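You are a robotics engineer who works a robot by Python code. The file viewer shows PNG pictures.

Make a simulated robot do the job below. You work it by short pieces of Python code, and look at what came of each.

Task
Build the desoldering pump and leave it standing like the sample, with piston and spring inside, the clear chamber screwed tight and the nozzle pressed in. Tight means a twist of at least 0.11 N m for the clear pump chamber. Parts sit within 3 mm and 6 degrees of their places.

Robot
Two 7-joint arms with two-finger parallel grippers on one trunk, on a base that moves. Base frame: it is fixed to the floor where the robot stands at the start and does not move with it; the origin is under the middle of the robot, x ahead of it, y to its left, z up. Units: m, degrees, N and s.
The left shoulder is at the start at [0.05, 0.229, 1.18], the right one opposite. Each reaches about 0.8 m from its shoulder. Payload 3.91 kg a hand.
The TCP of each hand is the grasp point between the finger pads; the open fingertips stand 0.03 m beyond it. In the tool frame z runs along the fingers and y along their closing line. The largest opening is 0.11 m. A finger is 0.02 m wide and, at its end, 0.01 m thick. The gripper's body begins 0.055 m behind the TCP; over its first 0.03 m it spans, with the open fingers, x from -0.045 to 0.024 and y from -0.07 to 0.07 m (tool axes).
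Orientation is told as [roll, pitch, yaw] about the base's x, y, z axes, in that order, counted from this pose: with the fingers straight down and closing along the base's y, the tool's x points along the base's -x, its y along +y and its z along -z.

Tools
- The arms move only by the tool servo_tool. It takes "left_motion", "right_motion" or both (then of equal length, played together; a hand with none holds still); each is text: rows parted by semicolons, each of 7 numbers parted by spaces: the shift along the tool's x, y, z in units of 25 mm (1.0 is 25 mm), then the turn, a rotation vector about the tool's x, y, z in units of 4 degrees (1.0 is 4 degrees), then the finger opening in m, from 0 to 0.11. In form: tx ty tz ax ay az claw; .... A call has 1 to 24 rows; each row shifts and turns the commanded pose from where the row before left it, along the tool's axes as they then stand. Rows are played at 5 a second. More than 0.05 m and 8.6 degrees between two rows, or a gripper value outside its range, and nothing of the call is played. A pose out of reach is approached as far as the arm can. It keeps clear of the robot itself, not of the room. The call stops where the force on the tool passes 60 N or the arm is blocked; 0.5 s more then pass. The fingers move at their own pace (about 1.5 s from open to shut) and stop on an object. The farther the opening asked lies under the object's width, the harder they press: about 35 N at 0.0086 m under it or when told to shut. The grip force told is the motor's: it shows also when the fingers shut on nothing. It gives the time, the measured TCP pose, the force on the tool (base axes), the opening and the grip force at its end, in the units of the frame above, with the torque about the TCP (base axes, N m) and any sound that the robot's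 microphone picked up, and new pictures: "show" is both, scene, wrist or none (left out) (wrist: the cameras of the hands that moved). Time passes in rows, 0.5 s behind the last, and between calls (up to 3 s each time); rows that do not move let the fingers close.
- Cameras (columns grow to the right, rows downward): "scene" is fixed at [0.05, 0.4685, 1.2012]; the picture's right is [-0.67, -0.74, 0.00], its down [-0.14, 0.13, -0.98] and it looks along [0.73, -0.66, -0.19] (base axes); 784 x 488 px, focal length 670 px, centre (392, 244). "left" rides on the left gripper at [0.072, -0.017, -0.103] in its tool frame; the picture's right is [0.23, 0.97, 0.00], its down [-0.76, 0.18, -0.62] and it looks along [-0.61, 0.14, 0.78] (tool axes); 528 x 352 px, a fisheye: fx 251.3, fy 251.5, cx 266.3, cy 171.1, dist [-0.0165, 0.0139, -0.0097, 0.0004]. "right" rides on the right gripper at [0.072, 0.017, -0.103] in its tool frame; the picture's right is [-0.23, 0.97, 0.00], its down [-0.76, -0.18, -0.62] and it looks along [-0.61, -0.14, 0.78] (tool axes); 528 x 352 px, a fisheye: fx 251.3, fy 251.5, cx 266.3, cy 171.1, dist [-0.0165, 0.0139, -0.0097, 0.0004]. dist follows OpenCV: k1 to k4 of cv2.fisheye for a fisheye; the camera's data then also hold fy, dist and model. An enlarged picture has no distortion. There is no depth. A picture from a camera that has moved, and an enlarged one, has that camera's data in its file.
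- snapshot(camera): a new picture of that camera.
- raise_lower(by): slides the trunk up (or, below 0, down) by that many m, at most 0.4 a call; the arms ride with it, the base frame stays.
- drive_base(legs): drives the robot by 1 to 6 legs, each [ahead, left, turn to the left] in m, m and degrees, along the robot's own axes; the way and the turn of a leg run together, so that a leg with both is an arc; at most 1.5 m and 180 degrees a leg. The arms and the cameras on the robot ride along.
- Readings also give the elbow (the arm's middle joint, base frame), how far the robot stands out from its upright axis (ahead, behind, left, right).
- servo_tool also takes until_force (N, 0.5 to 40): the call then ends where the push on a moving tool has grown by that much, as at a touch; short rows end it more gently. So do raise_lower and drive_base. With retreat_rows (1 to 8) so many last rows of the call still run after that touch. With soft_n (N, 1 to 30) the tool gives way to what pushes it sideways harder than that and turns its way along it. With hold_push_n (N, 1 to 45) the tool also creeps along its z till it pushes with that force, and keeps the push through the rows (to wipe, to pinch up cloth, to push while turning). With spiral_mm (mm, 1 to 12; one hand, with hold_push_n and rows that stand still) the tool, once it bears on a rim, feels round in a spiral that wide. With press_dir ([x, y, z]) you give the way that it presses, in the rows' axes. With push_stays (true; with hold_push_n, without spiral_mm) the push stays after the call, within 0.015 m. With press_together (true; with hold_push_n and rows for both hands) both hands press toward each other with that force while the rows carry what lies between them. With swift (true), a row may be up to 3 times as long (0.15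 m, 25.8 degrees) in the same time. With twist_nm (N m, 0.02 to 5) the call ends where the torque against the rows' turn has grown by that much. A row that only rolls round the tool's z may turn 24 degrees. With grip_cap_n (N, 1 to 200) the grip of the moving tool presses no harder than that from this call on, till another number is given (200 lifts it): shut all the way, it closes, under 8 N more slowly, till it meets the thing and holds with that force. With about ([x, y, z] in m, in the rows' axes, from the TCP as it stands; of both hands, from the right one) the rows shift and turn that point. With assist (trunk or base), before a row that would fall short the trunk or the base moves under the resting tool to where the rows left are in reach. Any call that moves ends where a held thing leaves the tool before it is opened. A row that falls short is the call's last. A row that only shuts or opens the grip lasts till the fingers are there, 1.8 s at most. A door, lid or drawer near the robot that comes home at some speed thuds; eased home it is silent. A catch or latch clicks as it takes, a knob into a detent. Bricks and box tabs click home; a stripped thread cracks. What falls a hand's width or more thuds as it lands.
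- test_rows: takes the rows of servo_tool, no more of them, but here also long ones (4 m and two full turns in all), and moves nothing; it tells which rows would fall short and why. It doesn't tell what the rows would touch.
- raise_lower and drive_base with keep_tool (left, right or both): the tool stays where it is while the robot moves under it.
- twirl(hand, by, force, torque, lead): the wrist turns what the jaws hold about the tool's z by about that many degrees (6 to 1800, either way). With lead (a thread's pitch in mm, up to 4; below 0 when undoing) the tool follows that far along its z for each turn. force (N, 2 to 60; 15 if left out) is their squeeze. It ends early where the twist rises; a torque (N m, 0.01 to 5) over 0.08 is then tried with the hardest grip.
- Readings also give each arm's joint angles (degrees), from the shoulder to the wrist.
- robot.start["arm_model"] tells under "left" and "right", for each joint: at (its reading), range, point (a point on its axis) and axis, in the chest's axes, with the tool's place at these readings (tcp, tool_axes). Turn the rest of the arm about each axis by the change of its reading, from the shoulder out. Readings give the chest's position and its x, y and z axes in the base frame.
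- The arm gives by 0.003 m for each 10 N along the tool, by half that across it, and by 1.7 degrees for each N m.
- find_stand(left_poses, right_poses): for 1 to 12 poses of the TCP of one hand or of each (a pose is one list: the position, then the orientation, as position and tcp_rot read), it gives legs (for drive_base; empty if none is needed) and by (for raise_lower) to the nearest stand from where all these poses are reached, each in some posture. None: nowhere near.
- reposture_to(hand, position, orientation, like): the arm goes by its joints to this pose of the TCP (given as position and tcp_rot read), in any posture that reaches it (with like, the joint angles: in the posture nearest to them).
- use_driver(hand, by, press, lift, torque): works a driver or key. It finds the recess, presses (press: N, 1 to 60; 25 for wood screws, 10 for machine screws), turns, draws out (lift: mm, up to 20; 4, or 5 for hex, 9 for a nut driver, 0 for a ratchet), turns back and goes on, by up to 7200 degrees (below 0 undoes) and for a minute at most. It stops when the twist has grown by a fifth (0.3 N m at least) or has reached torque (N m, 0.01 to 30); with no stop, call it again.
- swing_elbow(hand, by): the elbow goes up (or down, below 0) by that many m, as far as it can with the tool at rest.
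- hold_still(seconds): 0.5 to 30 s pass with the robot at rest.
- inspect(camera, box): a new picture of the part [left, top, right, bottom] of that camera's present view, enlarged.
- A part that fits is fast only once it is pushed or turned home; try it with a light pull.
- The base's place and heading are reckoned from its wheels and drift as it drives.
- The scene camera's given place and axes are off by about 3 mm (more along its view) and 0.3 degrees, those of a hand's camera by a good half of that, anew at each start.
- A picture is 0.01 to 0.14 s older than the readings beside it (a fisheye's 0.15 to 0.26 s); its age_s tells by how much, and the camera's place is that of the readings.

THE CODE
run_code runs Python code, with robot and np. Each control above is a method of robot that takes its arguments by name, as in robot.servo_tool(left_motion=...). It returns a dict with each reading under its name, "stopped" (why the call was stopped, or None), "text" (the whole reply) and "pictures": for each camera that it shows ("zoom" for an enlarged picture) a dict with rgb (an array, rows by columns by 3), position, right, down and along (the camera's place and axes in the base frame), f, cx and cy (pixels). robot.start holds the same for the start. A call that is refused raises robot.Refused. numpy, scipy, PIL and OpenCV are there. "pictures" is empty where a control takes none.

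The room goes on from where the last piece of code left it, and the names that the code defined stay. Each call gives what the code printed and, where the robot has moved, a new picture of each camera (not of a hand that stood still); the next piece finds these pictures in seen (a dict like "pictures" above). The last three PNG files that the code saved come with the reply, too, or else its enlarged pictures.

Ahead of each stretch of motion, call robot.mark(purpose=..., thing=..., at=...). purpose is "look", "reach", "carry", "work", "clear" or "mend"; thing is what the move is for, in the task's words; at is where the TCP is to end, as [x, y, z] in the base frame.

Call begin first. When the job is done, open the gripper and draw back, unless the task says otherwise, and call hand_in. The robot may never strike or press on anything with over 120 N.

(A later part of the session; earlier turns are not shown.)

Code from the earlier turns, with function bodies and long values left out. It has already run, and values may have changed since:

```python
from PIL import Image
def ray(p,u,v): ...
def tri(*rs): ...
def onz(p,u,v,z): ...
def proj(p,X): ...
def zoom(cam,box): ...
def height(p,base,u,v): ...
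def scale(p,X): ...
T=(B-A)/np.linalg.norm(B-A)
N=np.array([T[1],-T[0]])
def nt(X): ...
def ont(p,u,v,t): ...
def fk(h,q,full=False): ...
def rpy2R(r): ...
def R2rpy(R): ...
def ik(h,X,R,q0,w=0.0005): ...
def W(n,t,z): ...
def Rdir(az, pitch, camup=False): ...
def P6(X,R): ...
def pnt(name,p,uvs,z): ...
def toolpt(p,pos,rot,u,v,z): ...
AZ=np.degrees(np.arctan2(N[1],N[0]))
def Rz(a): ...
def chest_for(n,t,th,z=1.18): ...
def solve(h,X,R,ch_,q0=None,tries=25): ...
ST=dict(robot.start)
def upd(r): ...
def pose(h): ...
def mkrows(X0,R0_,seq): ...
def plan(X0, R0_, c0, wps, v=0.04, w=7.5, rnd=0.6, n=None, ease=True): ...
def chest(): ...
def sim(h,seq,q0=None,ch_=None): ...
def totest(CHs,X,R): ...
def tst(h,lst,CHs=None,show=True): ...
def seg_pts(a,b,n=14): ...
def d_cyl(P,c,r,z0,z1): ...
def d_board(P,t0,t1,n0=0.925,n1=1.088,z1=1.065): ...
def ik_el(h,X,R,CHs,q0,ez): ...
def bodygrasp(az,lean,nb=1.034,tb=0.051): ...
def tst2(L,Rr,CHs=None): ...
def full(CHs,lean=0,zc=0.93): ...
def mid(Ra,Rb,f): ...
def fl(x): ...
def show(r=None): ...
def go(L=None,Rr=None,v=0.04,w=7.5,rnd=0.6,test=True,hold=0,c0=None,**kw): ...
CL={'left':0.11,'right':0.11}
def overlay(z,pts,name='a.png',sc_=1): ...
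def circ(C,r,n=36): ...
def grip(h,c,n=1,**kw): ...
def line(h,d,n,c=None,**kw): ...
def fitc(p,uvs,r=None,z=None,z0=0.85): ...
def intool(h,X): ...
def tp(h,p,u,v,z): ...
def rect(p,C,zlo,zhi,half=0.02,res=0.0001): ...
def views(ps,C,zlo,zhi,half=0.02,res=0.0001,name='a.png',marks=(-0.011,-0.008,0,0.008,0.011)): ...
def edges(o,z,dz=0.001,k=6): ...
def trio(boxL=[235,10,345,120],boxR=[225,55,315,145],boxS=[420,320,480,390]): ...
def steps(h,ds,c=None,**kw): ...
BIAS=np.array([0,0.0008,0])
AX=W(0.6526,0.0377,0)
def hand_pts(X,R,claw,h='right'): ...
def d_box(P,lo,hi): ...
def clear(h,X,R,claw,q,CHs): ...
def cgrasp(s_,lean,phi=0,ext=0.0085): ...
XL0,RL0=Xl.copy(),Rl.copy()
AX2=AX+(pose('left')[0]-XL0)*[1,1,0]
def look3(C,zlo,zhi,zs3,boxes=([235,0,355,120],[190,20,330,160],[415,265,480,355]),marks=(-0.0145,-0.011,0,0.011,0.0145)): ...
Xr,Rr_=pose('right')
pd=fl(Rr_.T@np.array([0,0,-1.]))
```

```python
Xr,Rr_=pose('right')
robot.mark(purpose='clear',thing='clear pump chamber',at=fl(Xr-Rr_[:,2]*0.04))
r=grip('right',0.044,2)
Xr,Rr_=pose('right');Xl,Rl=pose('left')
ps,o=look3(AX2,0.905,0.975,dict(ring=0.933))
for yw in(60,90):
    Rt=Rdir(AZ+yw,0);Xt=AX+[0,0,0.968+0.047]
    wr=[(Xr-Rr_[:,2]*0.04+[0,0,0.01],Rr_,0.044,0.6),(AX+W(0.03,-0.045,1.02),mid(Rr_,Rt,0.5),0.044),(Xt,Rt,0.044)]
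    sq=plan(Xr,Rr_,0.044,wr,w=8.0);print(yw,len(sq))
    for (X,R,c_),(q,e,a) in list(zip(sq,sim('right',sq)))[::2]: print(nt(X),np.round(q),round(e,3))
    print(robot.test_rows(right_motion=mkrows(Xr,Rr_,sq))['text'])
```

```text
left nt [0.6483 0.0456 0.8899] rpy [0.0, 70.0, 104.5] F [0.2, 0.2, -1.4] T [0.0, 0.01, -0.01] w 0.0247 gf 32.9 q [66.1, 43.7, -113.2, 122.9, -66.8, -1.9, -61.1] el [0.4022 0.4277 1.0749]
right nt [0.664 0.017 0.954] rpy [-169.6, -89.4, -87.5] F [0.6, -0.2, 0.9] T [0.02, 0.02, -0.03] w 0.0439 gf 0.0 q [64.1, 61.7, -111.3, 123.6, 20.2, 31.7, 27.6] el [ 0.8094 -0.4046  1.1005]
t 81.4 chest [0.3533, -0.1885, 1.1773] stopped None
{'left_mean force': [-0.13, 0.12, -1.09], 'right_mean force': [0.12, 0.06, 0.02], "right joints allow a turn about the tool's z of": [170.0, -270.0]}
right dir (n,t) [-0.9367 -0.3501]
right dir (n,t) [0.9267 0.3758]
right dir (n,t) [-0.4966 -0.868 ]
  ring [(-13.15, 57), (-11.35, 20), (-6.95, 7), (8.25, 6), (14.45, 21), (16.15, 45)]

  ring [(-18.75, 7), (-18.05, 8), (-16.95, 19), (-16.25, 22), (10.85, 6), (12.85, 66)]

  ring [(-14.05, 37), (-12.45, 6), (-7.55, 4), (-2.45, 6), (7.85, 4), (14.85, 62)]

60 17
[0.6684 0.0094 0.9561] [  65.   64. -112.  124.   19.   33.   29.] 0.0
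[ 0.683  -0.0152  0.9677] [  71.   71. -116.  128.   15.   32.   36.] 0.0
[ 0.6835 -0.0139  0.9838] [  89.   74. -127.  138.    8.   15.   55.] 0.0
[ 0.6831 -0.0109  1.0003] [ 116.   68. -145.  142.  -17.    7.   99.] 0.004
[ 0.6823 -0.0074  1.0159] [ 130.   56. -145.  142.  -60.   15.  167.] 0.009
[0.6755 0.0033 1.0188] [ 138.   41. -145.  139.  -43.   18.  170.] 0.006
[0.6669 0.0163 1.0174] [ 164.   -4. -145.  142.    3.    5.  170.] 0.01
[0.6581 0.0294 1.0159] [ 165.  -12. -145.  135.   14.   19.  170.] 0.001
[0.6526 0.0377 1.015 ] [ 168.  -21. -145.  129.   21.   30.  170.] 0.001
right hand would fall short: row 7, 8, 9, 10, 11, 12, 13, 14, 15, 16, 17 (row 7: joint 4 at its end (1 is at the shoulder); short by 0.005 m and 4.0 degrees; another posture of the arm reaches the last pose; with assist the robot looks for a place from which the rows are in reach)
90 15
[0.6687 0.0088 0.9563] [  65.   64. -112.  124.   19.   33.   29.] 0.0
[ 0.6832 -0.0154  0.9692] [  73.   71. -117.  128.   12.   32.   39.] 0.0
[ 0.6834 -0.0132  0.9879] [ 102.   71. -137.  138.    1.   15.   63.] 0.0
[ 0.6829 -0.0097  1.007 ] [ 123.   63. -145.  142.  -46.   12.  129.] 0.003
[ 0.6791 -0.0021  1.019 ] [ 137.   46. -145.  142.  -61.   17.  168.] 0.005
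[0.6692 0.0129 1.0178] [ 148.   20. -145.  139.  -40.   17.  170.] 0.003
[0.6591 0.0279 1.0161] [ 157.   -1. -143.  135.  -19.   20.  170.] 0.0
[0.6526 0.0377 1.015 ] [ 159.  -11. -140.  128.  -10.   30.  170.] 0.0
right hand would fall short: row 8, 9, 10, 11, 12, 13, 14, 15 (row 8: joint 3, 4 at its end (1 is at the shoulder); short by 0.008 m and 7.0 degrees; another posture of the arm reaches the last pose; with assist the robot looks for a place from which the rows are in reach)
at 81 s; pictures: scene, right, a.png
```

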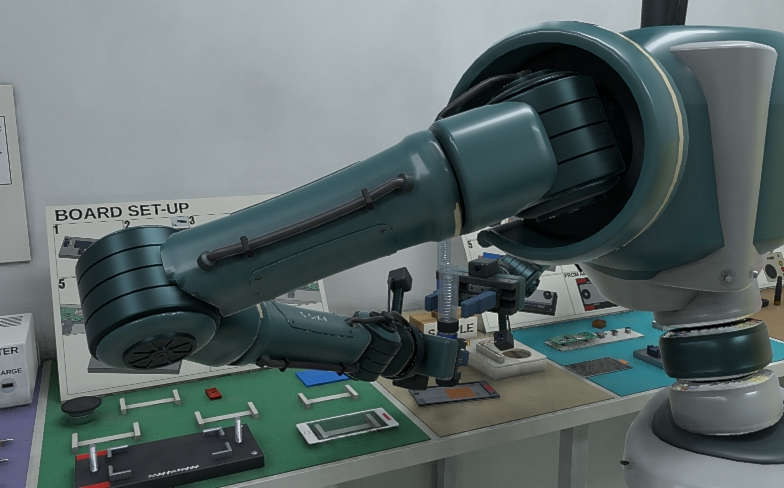

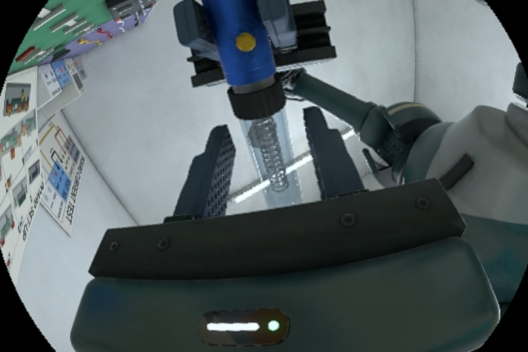

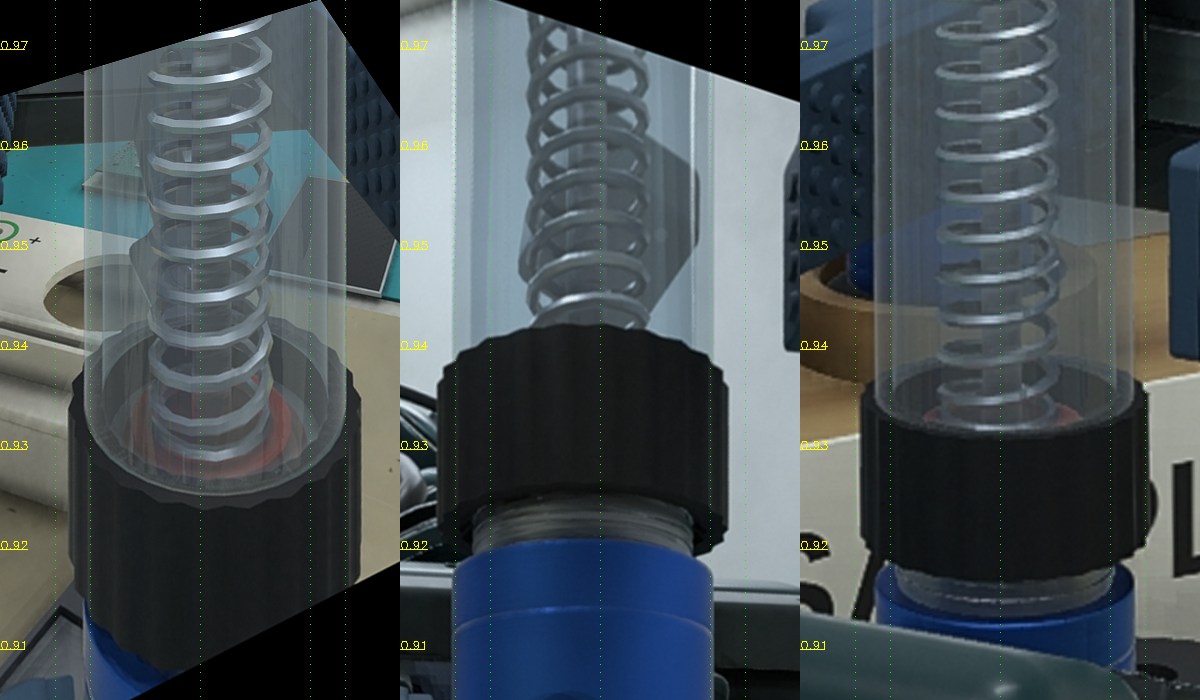

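```python
CHn=chest();qa=np.array(ST['right_joint angles'],float)
Xb0=Xr-Rr_[:,2]*0.04+[0,0,0.012]
qb,_,_=ik('right',CHn[1].T@(Xb0-CHn[0]),CHn[1].T@Rr_,qa)
def pumpclear(X,R,c_,top):
    P,r=hand_pts(X,R,c_);P=np.c_[P[:,:2]@N,P[:,:2]@T,P[:,2]]
    return (d_cyl(P,(0.653,0.038),0.015,0.8,top)-r).min(),(np.linalg.norm(P-np.array([0.603,0.118,top-0.012]),axis=1)-r-0.028).min()
for yw in(20,-20,-60):
    Rt=Rdir(AZ+yw,0);Xt=AX+[0,0,0.963+0.05]
    qc,e=ik_el('right',Xt,Rt,CHn,[100,22,-95,127,-82,83,-65+20-yw],1.22);print(yw,np.round(qc))
    for f in np.linspace(0,1,9):
        q=qb+(qc-qb)*f;x,r_=fk('right',q);X=CHn[0]+CHn[1]@x;R=CHn[1]@r_
        print(nt(X),np.round(q),nt(R[:,2]),np.round(pumpclear(X,R,0.044,0.963),3))
```

```text
20 [ 98.  22. -92. 128. -83.  86. -64.]
[ 0.684  -0.0176  0.9656] [  69.   70. -114.  125.   15.   38.   34.] [-0.5007  0.8656  0.0103] [0.025 0.101]
[ 0.6473 -0.0078  0.9966] [  72.   64. -112.  125.    2.   44.   21.] [-0.7154  0.6977  0.0389] [0.034 0.078]
[ 0.6145 -0.0104  1.013 ] [  76.   58. -109.  125.  -10.   50.    9.] [-0.8769  0.48   -0.0275] [0.054 0.091]
[ 0.5921 -0.0189  1.0157] [  80.   52. -106.  126.  -22.   56.   -3.] [-0.9517  0.2502 -0.1782] [0.044 0.103]
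[ 0.5838 -0.0265  1.0089] [  84.   46. -103.  126.  -34.   62.  -15.] [-0.9213  0.0483 -0.386 ] [0.021 0.098]
[ 0.5898 -0.0269  0.9987] [  87.   40. -100.  127.  -46.   68.  -28.] [-0.7859 -0.0915 -0.6117] [0.028 0.079]
[ 0.6073 -0.0165  0.9922] [ 91.  34. -97. 127. -59.  74. -40.] [-0.564  -0.1472 -0.8126] [0.022 0.071]
[0.6305 0.0057 0.9956] [ 95.  28. -95. 127. -71.  80. -52.] [-0.2886 -0.1132 -0.9507] [0.005 0.057]
[0.6526 0.0377 1.013 ] [ 98.  22. -92. 128. -83.  86. -64.] [-0. -0. -1.] [0.022 0.041]
-20 [ 98.  22. -92. 128. -83.  86. -24.]
[ 0.684  -0.0176  0.9656] [  69.   70. -114.  125.   15.   38.   34.] [-0.5007  0.8656  0.0103] [0.025 0.101]
[ 0.6473 -0.0078  0.9966] [  72.   64. -112.  125.    2.   44.   26.] [-0.7154  0.6977  0.0389] [0.032 0.077]
[ 0.6145 -0.0104  1.013 ] [  76.   58. -109.  125.  -10.   50.   19.] [-0.8769  0.48   -0.0275] [0.059 0.087]
[ 0.5921 -0.0189  1.0157] [  80.   52. -106.  126.  -22.   56.   12.] [-0.9517  0.2502 -0.1782] [0.041 0.109]
[ 0.5838 -0.0264  1.0089] [  84.   46. -103.  126.  -34.   62.    5.] [-0.9213  0.0483 -0.386 ] [0.037 0.091]
[ 0.5899 -0.0269  0.9987] [  87.   40. -100.  127.  -46.   68.   -3.] [-0.7859 -0.0914 -0.6117] [0.025 0.088]
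[ 0.6073 -0.0165  0.9922] [ 91.  34. -97. 127. -59.  74. -10.] [-0.564  -0.1472 -0.8126] [0.023 0.079]
[0.6305 0.0057 0.9956] [ 95.  28. -95. 127. -71.  80. -17.] [-0.2886 -0.1131 -0.9507] [0.003 0.06 ]
[0.6526 0.0377 1.013 ] [ 98.  22. -92. 128. -83.  86. -24.] [-0.  0. -1.] [0.022 0.047]
-60 [ 98.  22. -92. 128. -83.  86.  16.]
[ 0.684  -0.0176  0.9656] [  69.   70. -114.  125.   15.   38.   34.] [-0.5007  0.8656  0.0103] [0.025 0.101]
[ 0.6473 -0.0078  0.9966] [  72.   64. -112.  125.    2.   44.   31.] [-0.7154  0.6977  0.0389] [0.03  0.075]
[ 0.6145 -0.0104  1.013 ] [  76.   58. -109.  125.  -10.   50.   29.] [-0.8769  0.48   -0.0275] [0.058 0.082]
[ 0.5921 -0.0189  1.0157] [  80.   52. -106.  126.  -22.   56.   27.] [-0.9517  0.2502 -0.1782] [0.042 0.103]
[ 0.5838 -0.0264  1.0089] [  84.   46. -103.  126.  -34.   62.   25.] [-0.9213  0.0483 -0.386 ] [0.035 0.095]
[ 0.5899 -0.0269  0.9987] [  87.   40. -100.  127.  -46.   68.   22.] [-0.7859 -0.0914 -0.6117] [0.042 0.085]
[ 0.6073 -0.0165  0.9922] [ 91.  34. -97. 127. -59.  74.  20.] [-0.564  -0.1472 -0.8126] [0.028 0.088]
[0.6305 0.0057 0.9956] [ 95.  28. -95. 127. -71.  80.  18.] [-0.2886 -0.1131 -0.9507] [0.001 0.076]
[0.6526 0.0377 1.013 ] [ 98.  22. -92. 128. -83.  86.  16.] [-0.  0. -1.] [0.022 0.062]
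at 81 s; pictures: none, as the robot has not moved
```

```python
Rt=Rdir(AZ-10,0);Xt=AX+[0,0,0.963+0.047]
qc,e=ik_el('right',Xt,Rt,CHn,[100,22,-95,127,-82,83,-35],1.22)
Rmid=CHn[1]@fk('right',qb+(qc-qb)*0.5)[1]
Rmid=mid(Rmid,mid(Rr_,Rt,0.5),0.25);print(nt(Rmid[:,2]))
wr=[(Xb0,Rr_,0.044,0.6),(W(0.705,0.005,1.015),Rmid,0.044),(Xt,Rt,0.044)]
sq=plan(Xr,Rr_,0.044,wr,w=8.2);n=len(sq);print(n)
dzl=XL0[2]+0.003-Xl[2]
sl=[(Xl,Rl,0.015)]*2+plan(Xl,Rl,0.015,[(Xl+[0,0,dzl],Rl,0.015)],v=0.006,n=11,rnd=1.2);sl+=[sl[-1]]*(n-len(sl))
for (X,R,c_),(q,e,a),(XL_,_,_) in zip(sq,sim('right',sq),sl): print(nt(X),np.round(q),round(e,3),np.round(pumpclear(X,R,0.044,1.011+XL_[2]-Xl[2]),3),round(clear('right',X,R,0.044,q,CHn)['sample'],3))
ml=mkrows(Xl,Rl,sl);mr=mkrows(Xr,Rr_,sq)
print(robot.test_rows(left_motion=ml,right_motion=mr)['text'])
```

```text
[-0.6468 -0.1007 -0.756 ]
30
[0.6685 0.0092 0.9566] [  65.   64. -112.  124.   19.   33.   29.] 0.0 [0.006 0.076] 0.13
[ 0.6778 -0.0067  0.9621] [  68.   67. -114.  124.   16.   36.   31.] 0.0 [0.015 0.092] 0.123
[ 0.6839 -0.0156  0.9666] [  69.   68. -115.  123.   13.   41.   32.] 0.0 [0.022 0.101] 0.112
[ 0.6857 -0.0158  0.9695] [  70.   66. -114.  120.   10.   46.   30.] 0.0 [0.021 0.1  ] 0.096
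[ 0.6868 -0.0147  0.972 ] [  71.   64. -113.  117.    7.   51.   28.] 0.0 [0.019 0.098] 0.08
[ 0.6878 -0.0135  0.9746] [  72.   61. -112.  114.    4.   56.   25.] 0.0 [0.017 0.094] 0.064
[ 0.6889 -0.0123  0.9771] [  73.   59. -111.  111.    1.   60.   23.] 0.0 [0.015 0.091] 0.051
[ 0.69   -0.0112  0.9797] [  74.   56. -110.  108.   -2.   64.   20.] 0.0 [0.013 0.09 ] 0.041
[ 0.6911 -0.01    0.9823] [  75.   54. -109.  106.   -5.   68.   17.] 0.0 [0.014 0.09 ] 0.035
[ 0.6922 -0.0088  0.9848] [  76.   52. -108.  104.   -8.   71.   13.] 0.0 [0.02  0.092] 0.032
[ 0.6933 -0.0077  0.9874] [  77.   50. -107.  103.  -11.   75.   10.] 0.0 [0.026 0.094] 0.03
[ 0.6943 -0.0065  0.9899] [  78.   48. -106.  101.  -14.   77.    7.] 0.0 [0.026 0.097] 0.032
[ 0.6954 -0.0053  0.9925] [  80.   46. -105.  100.  -17.   80.    3.] 0.0 [0.025 0.099] 0.038
[ 0.6965 -0.0041  0.995 ] [  81.   44. -104.  100.  -21.   82.   -0.] 0.0 [0.025 0.101] 0.044
[ 0.6976 -0.003   0.9976] [  82.   43. -103.  100.  -24.   83.   -4.] 0.0 [0.025 0.103] 0.053
[ 0.6987 -0.0018  1.0002] [  84.   42. -102.  100.  -27.   85.   -8.] 0.0 [0.025 0.105] 0.065
[ 0.6998 -0.0006  1.0027] [  85.   41. -101.  101.  -31.   85.  -11.] 0.0 [0.025 0.106] 0.077
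[0.7009 0.0005 1.0053] [  87.   40. -100.  102.  -35.   86.  -15.] 0.0 [0.026 0.106] 0.09
[0.7019 0.0017 1.0078] [ 88.  39. -99. 103. -38.  86. -18.] 0.0 [0.027 0.106] 0.103
[0.703  0.0029 1.0104] [ 90.  39. -98. 105. -42.  86. -22.] 0.0 [0.028 0.106] 0.116
[0.7039 0.0041 1.0128] [ 91.  38. -97. 107. -46.  86. -25.] 0.0 [0.03  0.105] 0.128
[0.7023 0.0064 1.0144] [ 93.  38. -96. 109. -50.  85. -28.] 0.0 [0.029 0.102] 0.14
[0.6966 0.0103 1.0142] [ 94.  36. -96. 111. -54.  85. -30.] 0.0 [0.024 0.095] 0.152
[0.6896 0.0146 1.0135] [ 95.  34. -96. 114. -58.  84. -31.] 0.0 [0.018 0.086] 0.163
[0.6825 0.019  1.0129] [ 97.  32. -96. 116. -62.  84. -33.] 0.0 [0.014 0.077] 0.173
[0.6755 0.0234 1.0122] [ 98.  29. -96. 119. -66.  83. -34.] 0.0 [0.013 0.069] 0.181
[0.6684 0.0278 1.0115] [100.  27. -96. 122. -71.  83. -34.] 0.0 [0.013 0.06 ] 0.189
[0.6615 0.0322 1.0108] [101.  25. -96. 124. -75.  82. -35.] 0.0 [0.013 0.051] 0.195
[0.6553 0.036  1.0103] [102.  23. -96. 127. -79.  82. -35.] 0.0 [0.014 0.044] 0.201
[0.6526 0.0377 1.01  ] [103.  22. -96. 128. -81.  82. -35.] 0.0 [0.016 0.04 ] 0.203
Traceback (most recent call last):
  File "code83", line 12, in <module>
    print(robot.test_rows(left_motion=ml,right_motion=mr)['text'])
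          ~~~~~~~~~~~~~~~^^^^^^^^^^^^^^^^^^^^^^^^^^^^^^^^
Refused: the rows must be a list of 1 to 24 entries
at 81 s; pictures: none, as the robot has not moved
```

```python
res=[]
for yw in(-20,-60,-100):
  Rt=Rdir(AZ+yw,0)
  qc,e=ik_el('right',Xt,Rt,CHn,[100,22,-95,127,-82,83,-45-yw],1.22)
  for bl in(0.3,0.5,0.7):
    Rmid=mid(CHn[1]@fk('right',qb+(qc-qb)*0.5)[1],mid(Rr_,Rt,0.5),bl)
    wr=[(Xb0,Rr_,0.044,0.7),(W(0.70,0.01,1.015),Rmid,0.044),(Xt,Rt,0.044)]
    sq=plan(Xr,Rr_,0.044,wr,w=8.3,rnd=0.5);Q=np.array([q for q,e,a in sim('right',sq)])
    print(yw,bl,len(sq),'j6min',round(Q[:,5].min()),'j4max',round(Q[:,3].max()),'end',np.round(Q[-1]),'sample',round(min(clear('right',X,R,0.044,q,CHn)['sample'] for (X,R,_),q in zip(sq,Q)),3))
```

```text
-20 0.3 28 j6min 33 j4max 128 end [105.  21. -98. 128. -80.  80. -25.] sample 0.033
-20 0.5 25 j6min -113 j4max 142 end [  71.   18.  -69.  128.   84. -113.  156.] sample 0.092
-20 0.7 22 j6min -113 j4max 142 end [  71.   18.  -69.  128.   84. -113.  156.] sample 0.092
-60 0.3 25 j6min 33 j4max 128 end [ 114.   20. -106.  128.  -76.   71.   13.] sample 0.037
-60 0.5 25 j6min 33 j4max 128 end [ 115.   19. -106.  128.  -76.   70.   13.] sample 0.038
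-60 0.7 25 j6min 33 j4max 128 end [ 115.   19. -107.  128.  -75.   70.   13.] sample 0.039
-100 0.3 22 j6min 33 j4max 128 end [ 124.   16. -114.  128.  -70.   61.   49.] sample 0.043
-100 0.5 22 j6min 33 j4max 128 end [ 125.   16. -115.  128.  -69.   60.   49.] sample 0.046
-100 0.7 22 j6min 33 j4max 128 end [ 126.   15. -116.  128.  -68.   59.   49.] sample 0.051
at 81 s; pictures: none, as the robot has not moved
```

```python
yw=-100;Rt=Rdir(AZ+yw,0)
qc,e=ik_el('right',Xt,Rt,CHn,[100,22,-95,127,-82,83,-45-yw],1.22)
Rmid=mid(CHn[1]@fk('right',qb+(qc-qb)*0.5)[1],mid(Rr_,Rt,0.5),0.7)
wr=[(Xb0,Rr_,0.044,0.7),(W(0.70,0.01,1.018),Rmid,0.044),(Xt,Rt,0.044)]
sq=plan(Xr,Rr_,0.044,wr,w=8.3,rnd=0.5);n=len(sq)
sl=[(Xl,Rl,0.015)]*2+plan(Xl,Rl,0.015,[(Xl+[0,0,dzl],Rl,0.015)],v=0.006,n=11,rnd=1.2);sl+=[sl[-1]]*(n-len(sl))
pc=np.array([pumpclear(X,R,0.044,1.011+XL_[2]-Xl[2]) for (X,R,c_),(XL_,_,_) in zip(sq,sl)]);print(np.round(pc.T,3))
ml=mkrows(Xl,Rl,sl);mr=mkrows(Xr,Rr_,sq)
t=robot.test_rows(left_motion=ml,right_motion=mr)['text'];print(t)
if 'every row is in reach' in t and pc[2:,0].min()>0.009:
    robot.mark(purpose='reach',thing='clear pump chamber',at=fl(AX+[0,0,0.958]))
    r=upd(robot.servo_tool(left_motion=ml,right_motion=mr));show(r)
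```

```text
[[0.007 0.018 0.021 0.018 0.014 0.011 0.015 0.013 0.018 0.025 0.031 0.033
  0.031 0.028 0.025 0.023 0.02  0.018 0.016 0.015 0.015 0.016]
 [0.078 0.096 0.099 0.095 0.091 0.088 0.086 0.084 0.083 0.084 0.086 0.085
  0.081 0.075 0.069 0.064 0.059 0.055 0.051 0.047 0.044 0.042]]
every row is in reach
left nt [0.6478 0.0435 0.8483] rpy [0.0, 70.0, 104.4] F [0.5, -0.6, -1.2] T [-0.01, -0.01, 0.02] w 0.0247 gf 31.9 q [48.0, 44.1, -98.7, 116.2, -68.9, 6.7, -69.1] el [0.3701 0.41   1.019 ]
right nt [0.6528 0.0382 1.0114] rpy [0.0, 0.4, -117.3] F [-0.7, -0.9, -0.1] T [0.01, 0.0, 0.01] w 0.0439 gf 0.1 q [126.0, 15.4, -115.9, 127.9, -68.7, 58.7, 49.0] el [ 0.8028 -0.1806  1.3486]
t 86.2 chest [0.3531, -0.1885, 1.1775] stopped None
{"left joints allow a turn about the tool's z of": [110.0, -360.0], "right joints allow a turn about the tool's z of": [180.0, -220.0]}
at 86 s; pictures: scene, right, left
```

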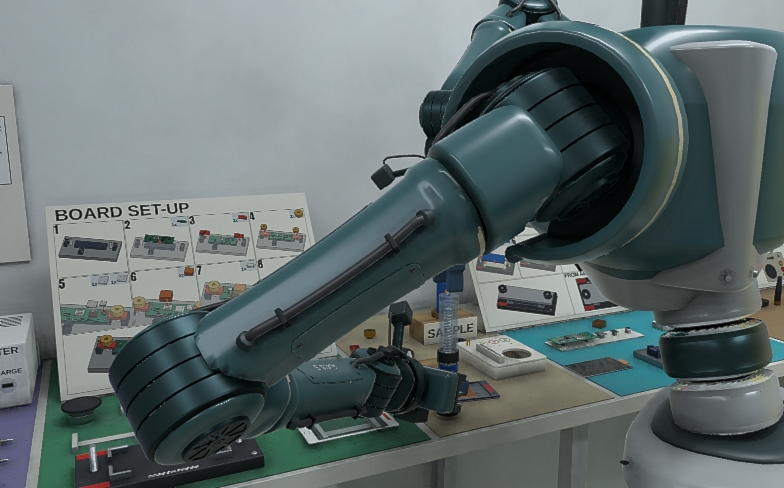

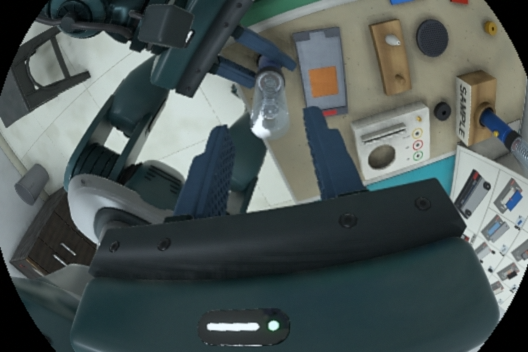

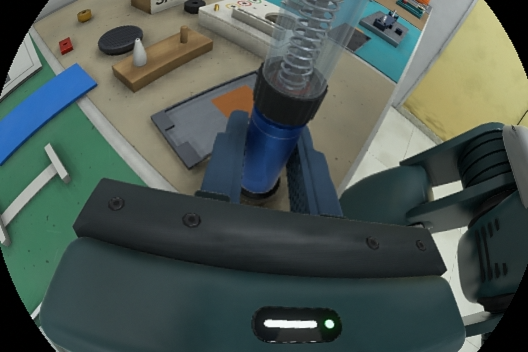

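```python
robot.mark(purpose='carry',thing='pump body',at=fl(XL0))
r=steps('left',[W(0,0,-0.002)]*5,until_force=4)
AX3=AX+(pose('left')[0]-XL0)*[1,1,0]
ps,o=look3(AX3,0.86,0.99,dict(top=0.95,ring=0.88,blue=0.862),boxes=([235,0,355,120],[220,50,320,150],[410,265,485,400]),marks=(-0.013,0,0.013))
Image.fromarray(ps[1]['rgb']).save('b.png')
```

```text
moved mm [ 0.7  0.7 -5.6]
left nt [0.6485 0.0442 0.8427] rpy [-0.1, 70.0, 104.4] F [0.4, 0.4, 0.1] T [-0.02, 0.0, 0.0] w 0.0247 gf 32.1 q [45.8, 44.0, -96.7, 115.2, -68.5, 7.9, -70.8] el [0.3663 0.4071 1.0088]
right nt [0.653  0.0381 1.0113] rpy [0.0, 0.2, -117.3] F [0.4, 0.6, 0.6] T [0.02, -0.01, -0.01] w 0.0439 gf 0.0 q [125.9, 15.5, -115.9, 127.9, -68.6, 58.7, 48.9] el [ 0.8007 -0.1809  1.3476]
t 87.7 chest [0.3532, -0.1885, 1.1775] stopped stopped in row 5 (left hand): the force on the tool changed by as much as was asked; the commanded pose now lies on the row's line, as far along as the tool got
{"left joints allow a turn about the tool's z of": [110.0, -360.0], 'stopped in row 5 (left hand)': "the force on the tool changed by as much as was asked; the commanded pose now lies on the row's line, as far along as the tool got"}
right dir (n,t) [-0.9387 -0.3447]
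right dir (n,t) [-0.9272  0.3746]
right dir (n,t) [-0.4967 -0.8679]
  top []
  ring [(-13.85, 31), (-13.15, 6), (-11.55, 7), (-2.45, 4), (14.05, 10), (15.35, 48)]
  blue [(-12.35, 20), (-10.35, 3), (-9.55, 2), (-9.05, 2), (-8.55, 2), (-6.95, 1)]

  top [(-0.95, 23), (0.25, 16), (4.75, 33), (5.55, 28), (12.65, 27), (18.85, 28)]
  ring [(-13.35, 22), (-11.05, 23), (-9.45, 26), (8.85, 33), (10.45, 26), (12.75, 20)]
  blue [(-14.75, 19), (-11.55, 19), (6.35, 23), (8.05, 24), (10.85, 15), (14.15, 12)]

  top [(-15.65, 13), (-12.35, 28), (-11.85, 11), (-10.45, 14), (-2.45, 7), (-1.75, 7)]
  ring [(-13.55, 27), (-12.15, 4), (-11.65, 4), (13.65, 5), (14.15, 5), (15.15, 14)]
  blue [(-19.35, 4), (-18.65, 4), (-17.85, 3), (-15.25, 3), (-14.45, 3), (13.75, 13)]
at 88 s; pictures: scene, left, a.png, b.png
```

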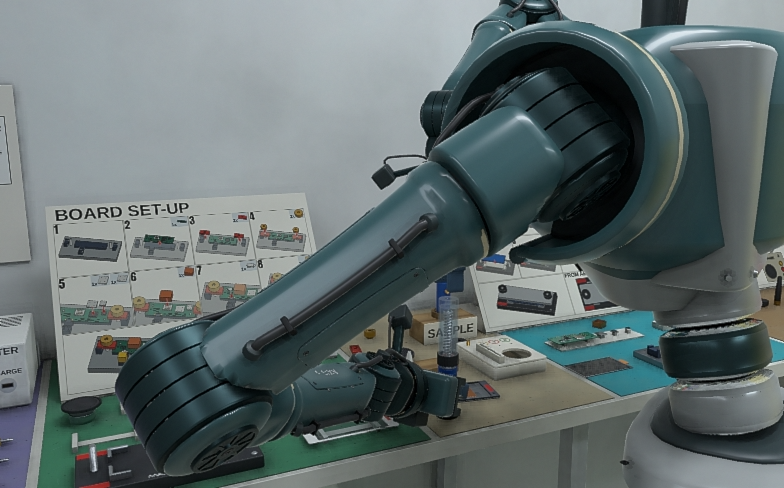

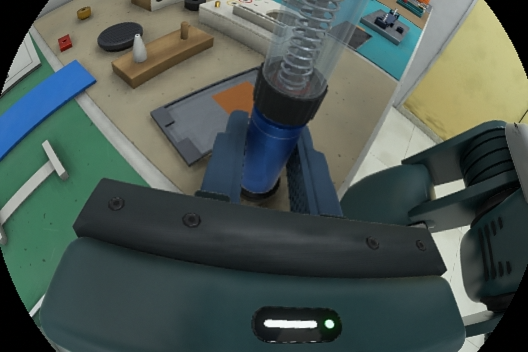

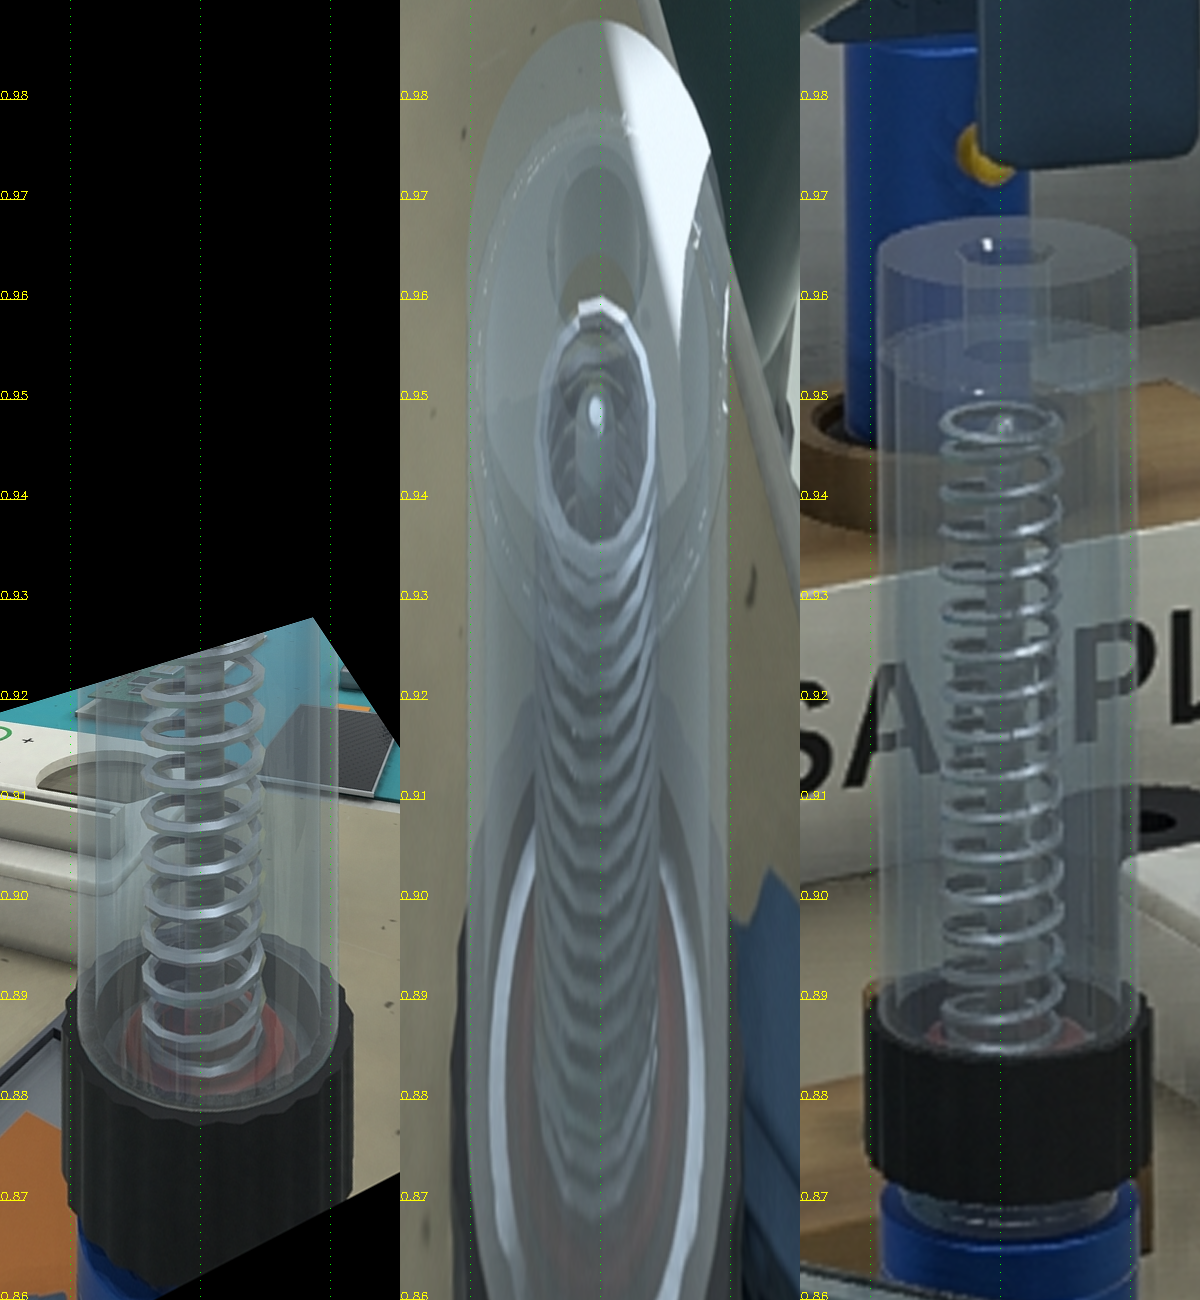

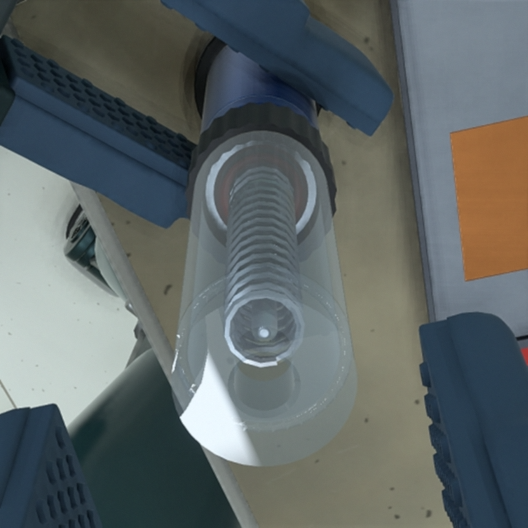

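```python
c=onz(ps[1],264,384,0.9645);off=intool('right',c)-BIAS;print(off,nt(c))
Xr,Rr_=pose('right')
d=Rr_@np.array([off[0],off[1],0]);d[2]=0;dz=0.956-Xr[2]
robot.mark(purpose='reach',thing='clear pump chamber',at=fl(Xr+d+[0,0,dz]))
r=steps('right',[d+[0,0,dz*0.15],[0,0,dz*0.25],[0,0,dz*0.25],[0,0,dz*0.22],[0,0,dz*0.13]],c=0.036)
Rz1=zoom('right',[210,70,330,200]);Sz1=zoom('scene',[410,265,485,400])
```

```text
[-0.002  -0.0001  0.0468] [0.6533 0.0362 0.9645]
moved mm [ -0.4  -2.2 -55.6]
left nt [0.6485 0.0441 0.8427] rpy [-0.1, 70.0, 104.4] F [-0.1, -1.0, -0.8] T [0.03, -0.01, -0.04] w 0.0247 gf 32.3 q [45.9, 44.0, -96.8, 115.2, -68.5, 7.9, -70.7] el [0.3658 0.4053 1.0119]
right nt [0.6526 0.0359 0.9557] rpy [0.0, 0.2, -117.3] F [0.7, -0.3, -0.1] T [-0.02, 0.01, -0.01] w 0.0353 gf 0.1 q [120.3, 11.4, -122.5, 128.0, -79.0, 52.6, 54.8] el [ 0.809  -0.1517  1.3248]
t 89.1 chest [0.3532, -0.1885, 1.1775] stopped None
{"right joints allow a turn about the tool's z of": [180.0, -220.0]}
at 89 s; pictures: scene, right, 243_zoom.png, 244_zoom.png
```

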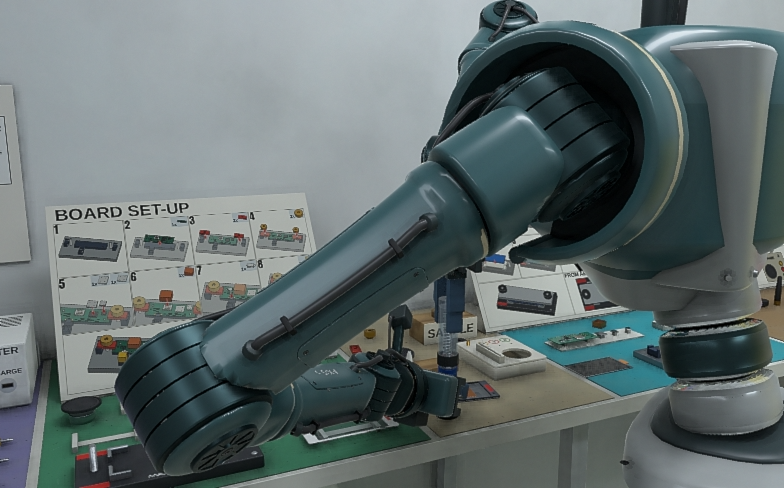

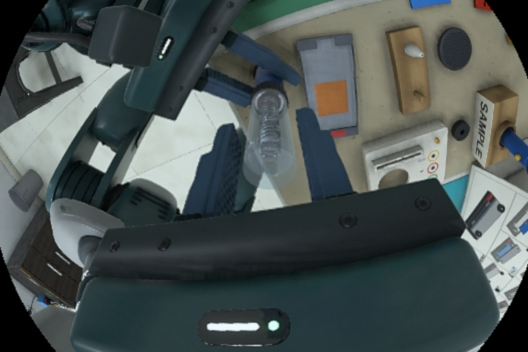

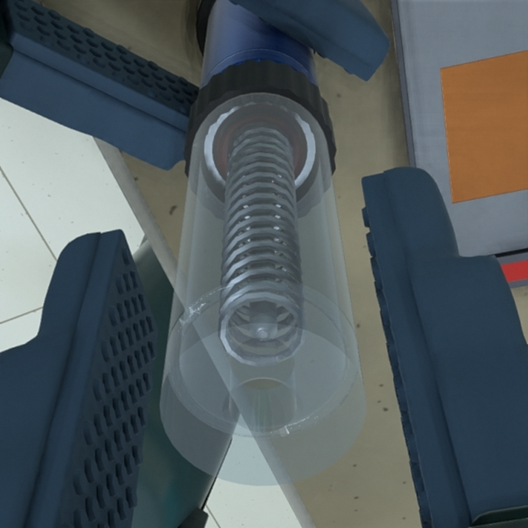

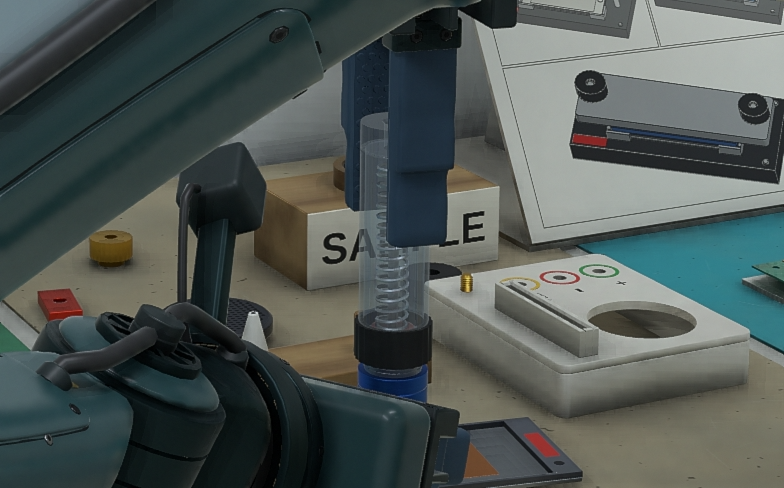

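```python
c,r_,e=fitc(Rz1,[(161,405),(367,405),(262,486),(190,461),(338,459)],r=0.0128,z0=0.964);print('fit',intool('right',c)-BIAS,nt(c),e)
for z in(0.9645,):
    c,r_,e=fitc(Rz1,[(161,405),(367,405),(262,486),(190,461),(338,459)],z=z);print(intool('right',c)-BIAS,r_,e)
c,r_,e=fitc(Rz1,[(205,150),(316,150),(262,104),(222,116),(301,117)],z=0.883);print('thread rim',intool('right',c)-BIAS,r_,e)
Xr,Rr_=pose('right')
P=np.array([Xr+Rr_@np.array([x,sg*(0.0353/2+y),z]) for x in(-0.012,0.012) for sg in(-1,1) for y in(0,0.009) for z in(0.03,0.02,0.01)])
overlay(Sz1,[(P,(255,0,0)),(circ([*Xr[:2],0.9645],0.013),(0,255,0)),(circ([*Xr[:2],0.888],0.013),(0,255,0))],sc_=1.6)
```

```text
fit [ 0.0016  0.0006 -0.0093] [0.6543 0.0372 0.965 ] 0.00011112040075329267
[ 0.0013  0.0005 -0.0088] 0.012866088208105034 0.00011150594525276974
thread rim [-0.0006  0.0004  0.0727] 0.01088209598266362 0.0002832421930709407
at 89 s; pictures: a.png
```

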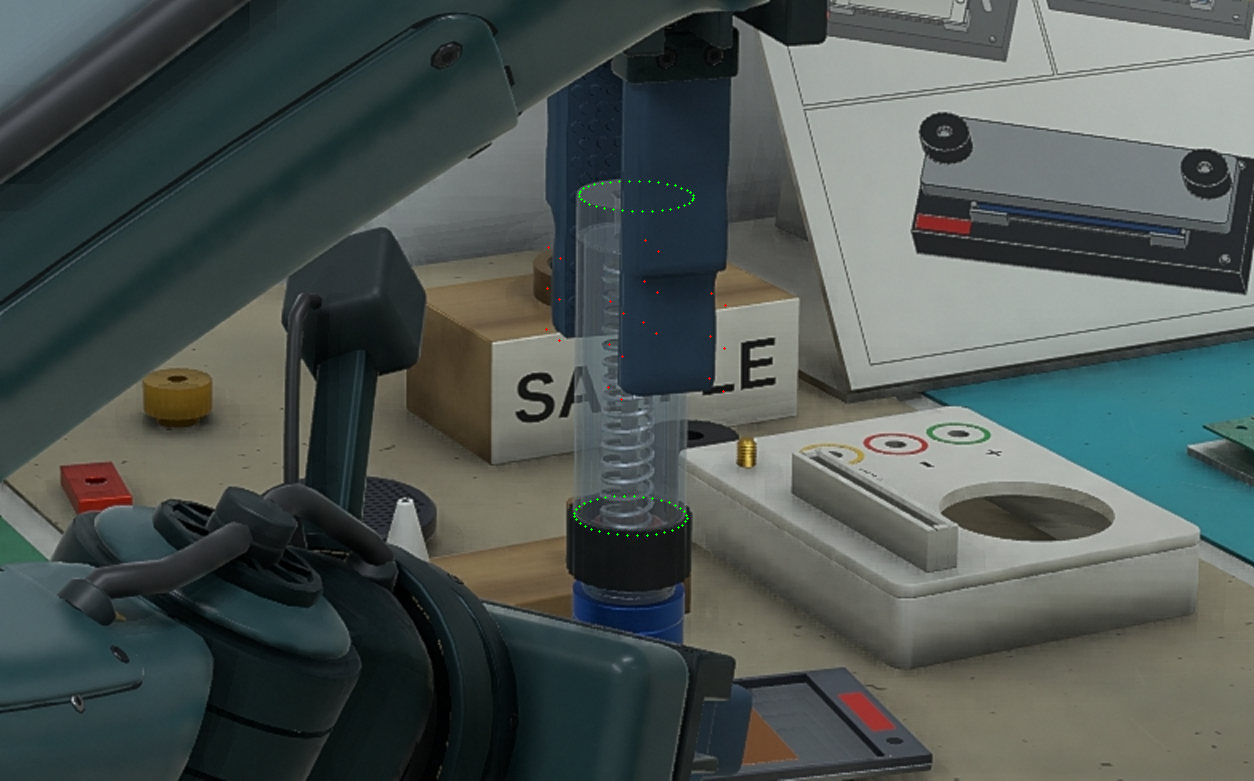

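```python
robot.mark(purpose='work',thing='clear pump chamber',at=fl(Xr-[0,0,0.005]))
r=upd(robot.twirl(hand='right',by=360,force=15,torque=0.16,lead=1.5));show(r)
ps,o=look3(AX3,0.855,0.91,dict(ring=0.88),boxes=([235,20,345,130],[220,50,320,150],[425,335,470,385]),marks=(-0.013,0,0.013))
```

```text
left nt [0.648  0.0445 0.8427] rpy [-0.1, 70.0, 104.4] F [-0.6, 0.9, 1.1] T [-0.01, 0.0, 0.02] w 0.0247 gf 32.5 q [45.8, 44.1, -96.8, 115.3, -68.5, 7.8, -70.7] el [0.3636 0.4056 1.0118]
right nt [0.6538 0.0355 0.9541] rpy [-0.3, 0.2, -117.3] F [-0.7, 0.6, -0.1] T [0.0, -0.02, -0.02] w 0.0406 gf 0.1 q [126.2, 7.3, -127.7, 128.0, -73.9, 44.9, 52.0] el [ 0.7862 -0.1387  1.3525]
t 118.2 chest [0.3533, -0.1885, 1.1774] stopped None
{'left_mean force': [-0.12, -0.35, 0.55], 'right_mean force': [0.19, 0.32, -0.13], 'fingers rolled': 360.0, 'strokes': 4}
right dir (n,t) [-0.9371 -0.349 ]
right dir (n,t) [-0.9155  0.4024]
right dir (n,t) [-0.4967 -0.8679]
  ring [(-13.55, 31), (-11.25, 7), (-5.35, 6), (7.95, 9), (14.55, 9), (15.75, 50)]

  ring [(-13.15, 30), (-10.85, 34), (-9.25, 36), (8.75, 42), (10.35, 28), (12.65, 33)]

  ring [(-13.55, 23), (-12.65, 3), (-11.95, 3), (-11.45, 5), (13.85, 8), (15.45, 18)]
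at 118 s; pictures: scene, right, a.png
```

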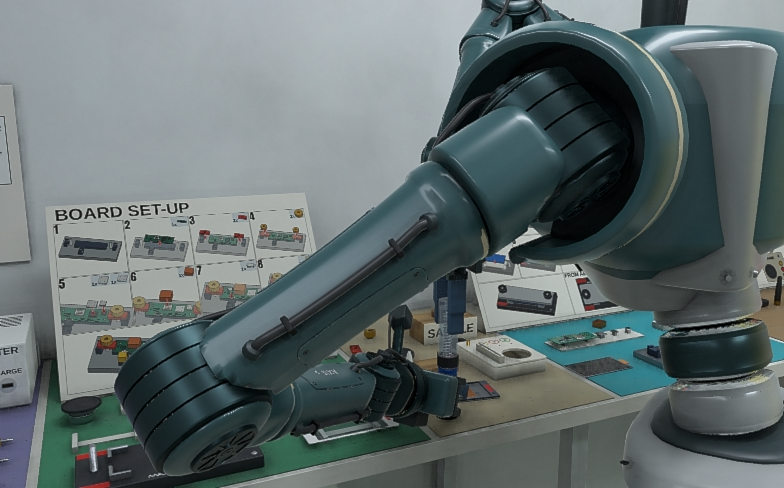

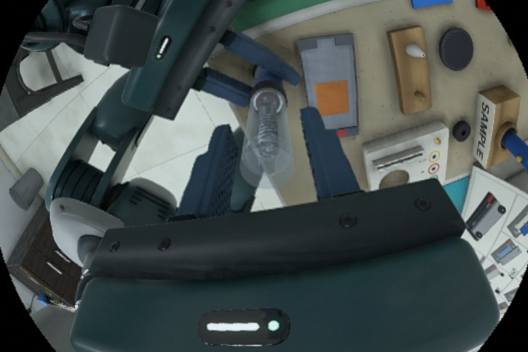

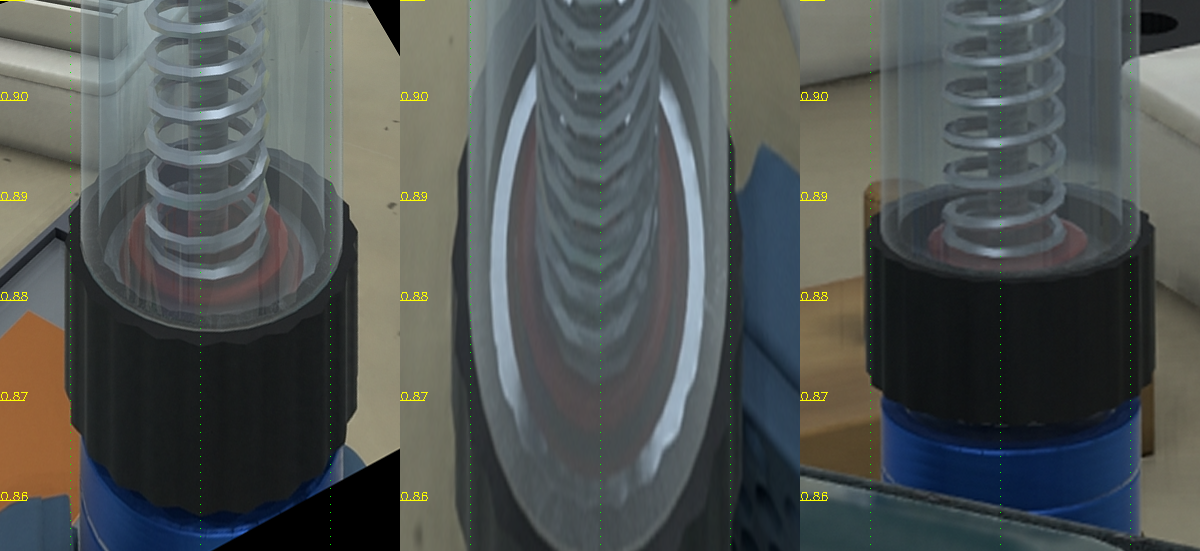

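```python
r=upd(robot.twirl(hand='right',by=900,force=15,torque=0.16,lead=2.0));show(r);print(r['text'][-400:])
ps,o=look3(AX3,0.855,0.91,dict(ring=0.878),boxes=([235,20,345,130],[220,50,320,150],[425,335,470,385]),marks=(-0.013,0,0.013))
```

```text
left nt [0.648  0.0444 0.8427] rpy [-0.1, 70.0, 104.4] F [1.2, -0.4, -0.3] T [0.01, -0.02, 0.01] w 0.0247 gf 32.5 q [45.9, 44.1, -96.9, 115.3, -68.5, 7.8, -70.7] el [0.3636 0.4056 1.0118]
right nt [0.6525 0.0352 0.9547] rpy [-0.1, -0.3, -127.9] F [-0.1, 0.0, 0.3] T [-0.01, -0.02, -0.01] w 0.0399 gf 0.1 q [127.5, 5.9, -128.6, 127.9, -72.5, 43.7, 62.0] el [ 0.7791 -0.1339  1.3588]
t 173.9 chest [0.3533, -0.1885, 1.1774] stopped the twist at the wrist rose to the torque asked for
{'left_mean force': [-0.28, 0.14, 0.39], 'right_mean force': [0.23, 0.15, -0.11], 'fingers rolled': 703.0, 'strokes': 7}
72.5, 43.7, 62.0]
right_elbow: [0.705, -0.3576, 1.3588]
trunk travel left (down, up): [-0.398, 0.105]
robot x, y, heading: [0.3529, -0.1906, 13.5]
stands out: [0.374, 0.295, 0.492, 0.318]
chest position: [0.3533, -0.1885, 1.1774]
chest axes: [[0.9738, 0.2276, 0.0], [-0.2276, 0.9738, 0.0], [0.0, 0.0, 1.0]]
fingers rolled: 703.0
strokes: 7
stopped: the twist at the wrist rose to the torque asked for
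right dir (n,t) [-0.9371 -0.349 ]
right dir (n,t) [-0.8261  0.5635]
right dir (n,t) [-0.4967 -0.8679]
  ring [(-13.45, 32), (-12.75, 7), (-6.65, 7), (9.45, 8), (14.65, 7), (15.75, 54)]

  ring [(-16.45, 29), (-12.65, 36), (-10.95, 40), (7.55, 43), (9.15, 39), (11.55, 27)]

  ring [(-16.05, 2), (-13.65, 17), (-12.55, 4), (-11.35, 6), (14.05, 6), (15.55, 21)]
at 174 s; pictures: scene, right, a.png
```

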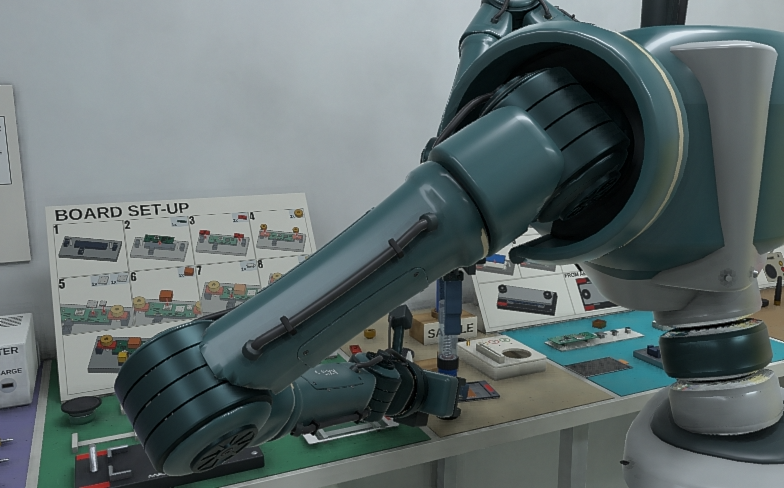

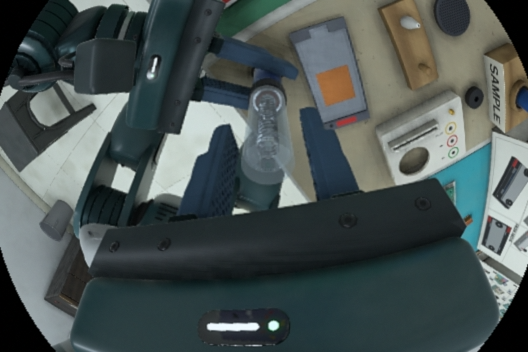

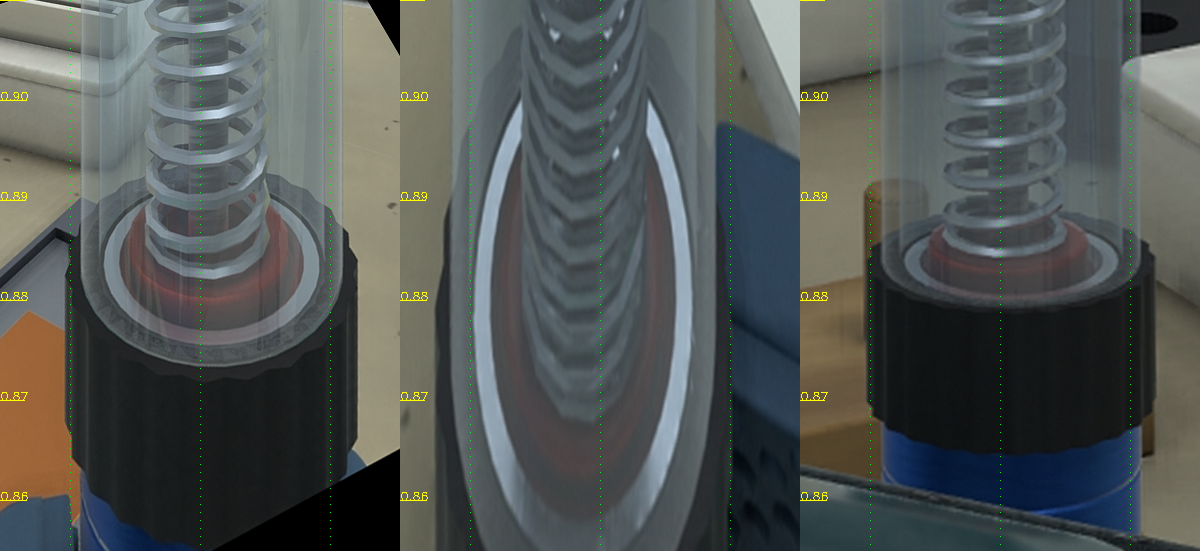

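```python
Xr,Rr_=pose('right');CL['right']=0.04
Rn=Rdir(AZ-110,0);NZ=W(0.8065,0.0172,0.8135)
robot.mark(purpose='reach',thing='nozzle',at=fl(NZ+[0,0,0.032]))
r=go(None,[(Xr+[0,0,0.046],Rr_,0.04,0.6),(W(0.74,0.027,0.995),Rn,0.034),(NZ+W(-0.005,0,0.11),Rn,0.03),(NZ+[0,0,0.068],Rn,0.03,0.6)],v=0.035,rnd=0.5)
Nz2=zoom('right',[235,70,305,140]);Sn=zoom('scene',[390,320,430,375])
```

```text
right rows 11 err mm [-0.2  0.4 -0.8] deg 0.44
left nt [0.648  0.0443 0.8428] rpy [0.2, 69.9, 104.9] F [-0.2, 0.5, -0.7] T [0.02, 0.01, -0.04] w 0.0247 gf 32.5 q [46.9, 44.2, -97.7, 115.8, -68.8, 7.3, -69.7] el [0.3656 0.4081 1.0141]
right nt [0.8062 0.0175 0.8807] rpy [0.2, -0.3, -127.4] F [-0.6, 0.3, 0.5] T [-0.01, 0.01, 0.0] w 0.0308 gf 0.0 q [103.6, 29.4, -126.9, 109.7, -88.1, 58.2, 36.4] el [ 0.857  -0.232   1.2286]
t 176.5 chest [0.3538, -0.1886, 1.1744] stopped None
{"right joints allow a turn about the tool's z of": [140.0, -200.0]}
at 176 s; pictures: scene, right, 258_zoom.png, 259_zoom.png
```

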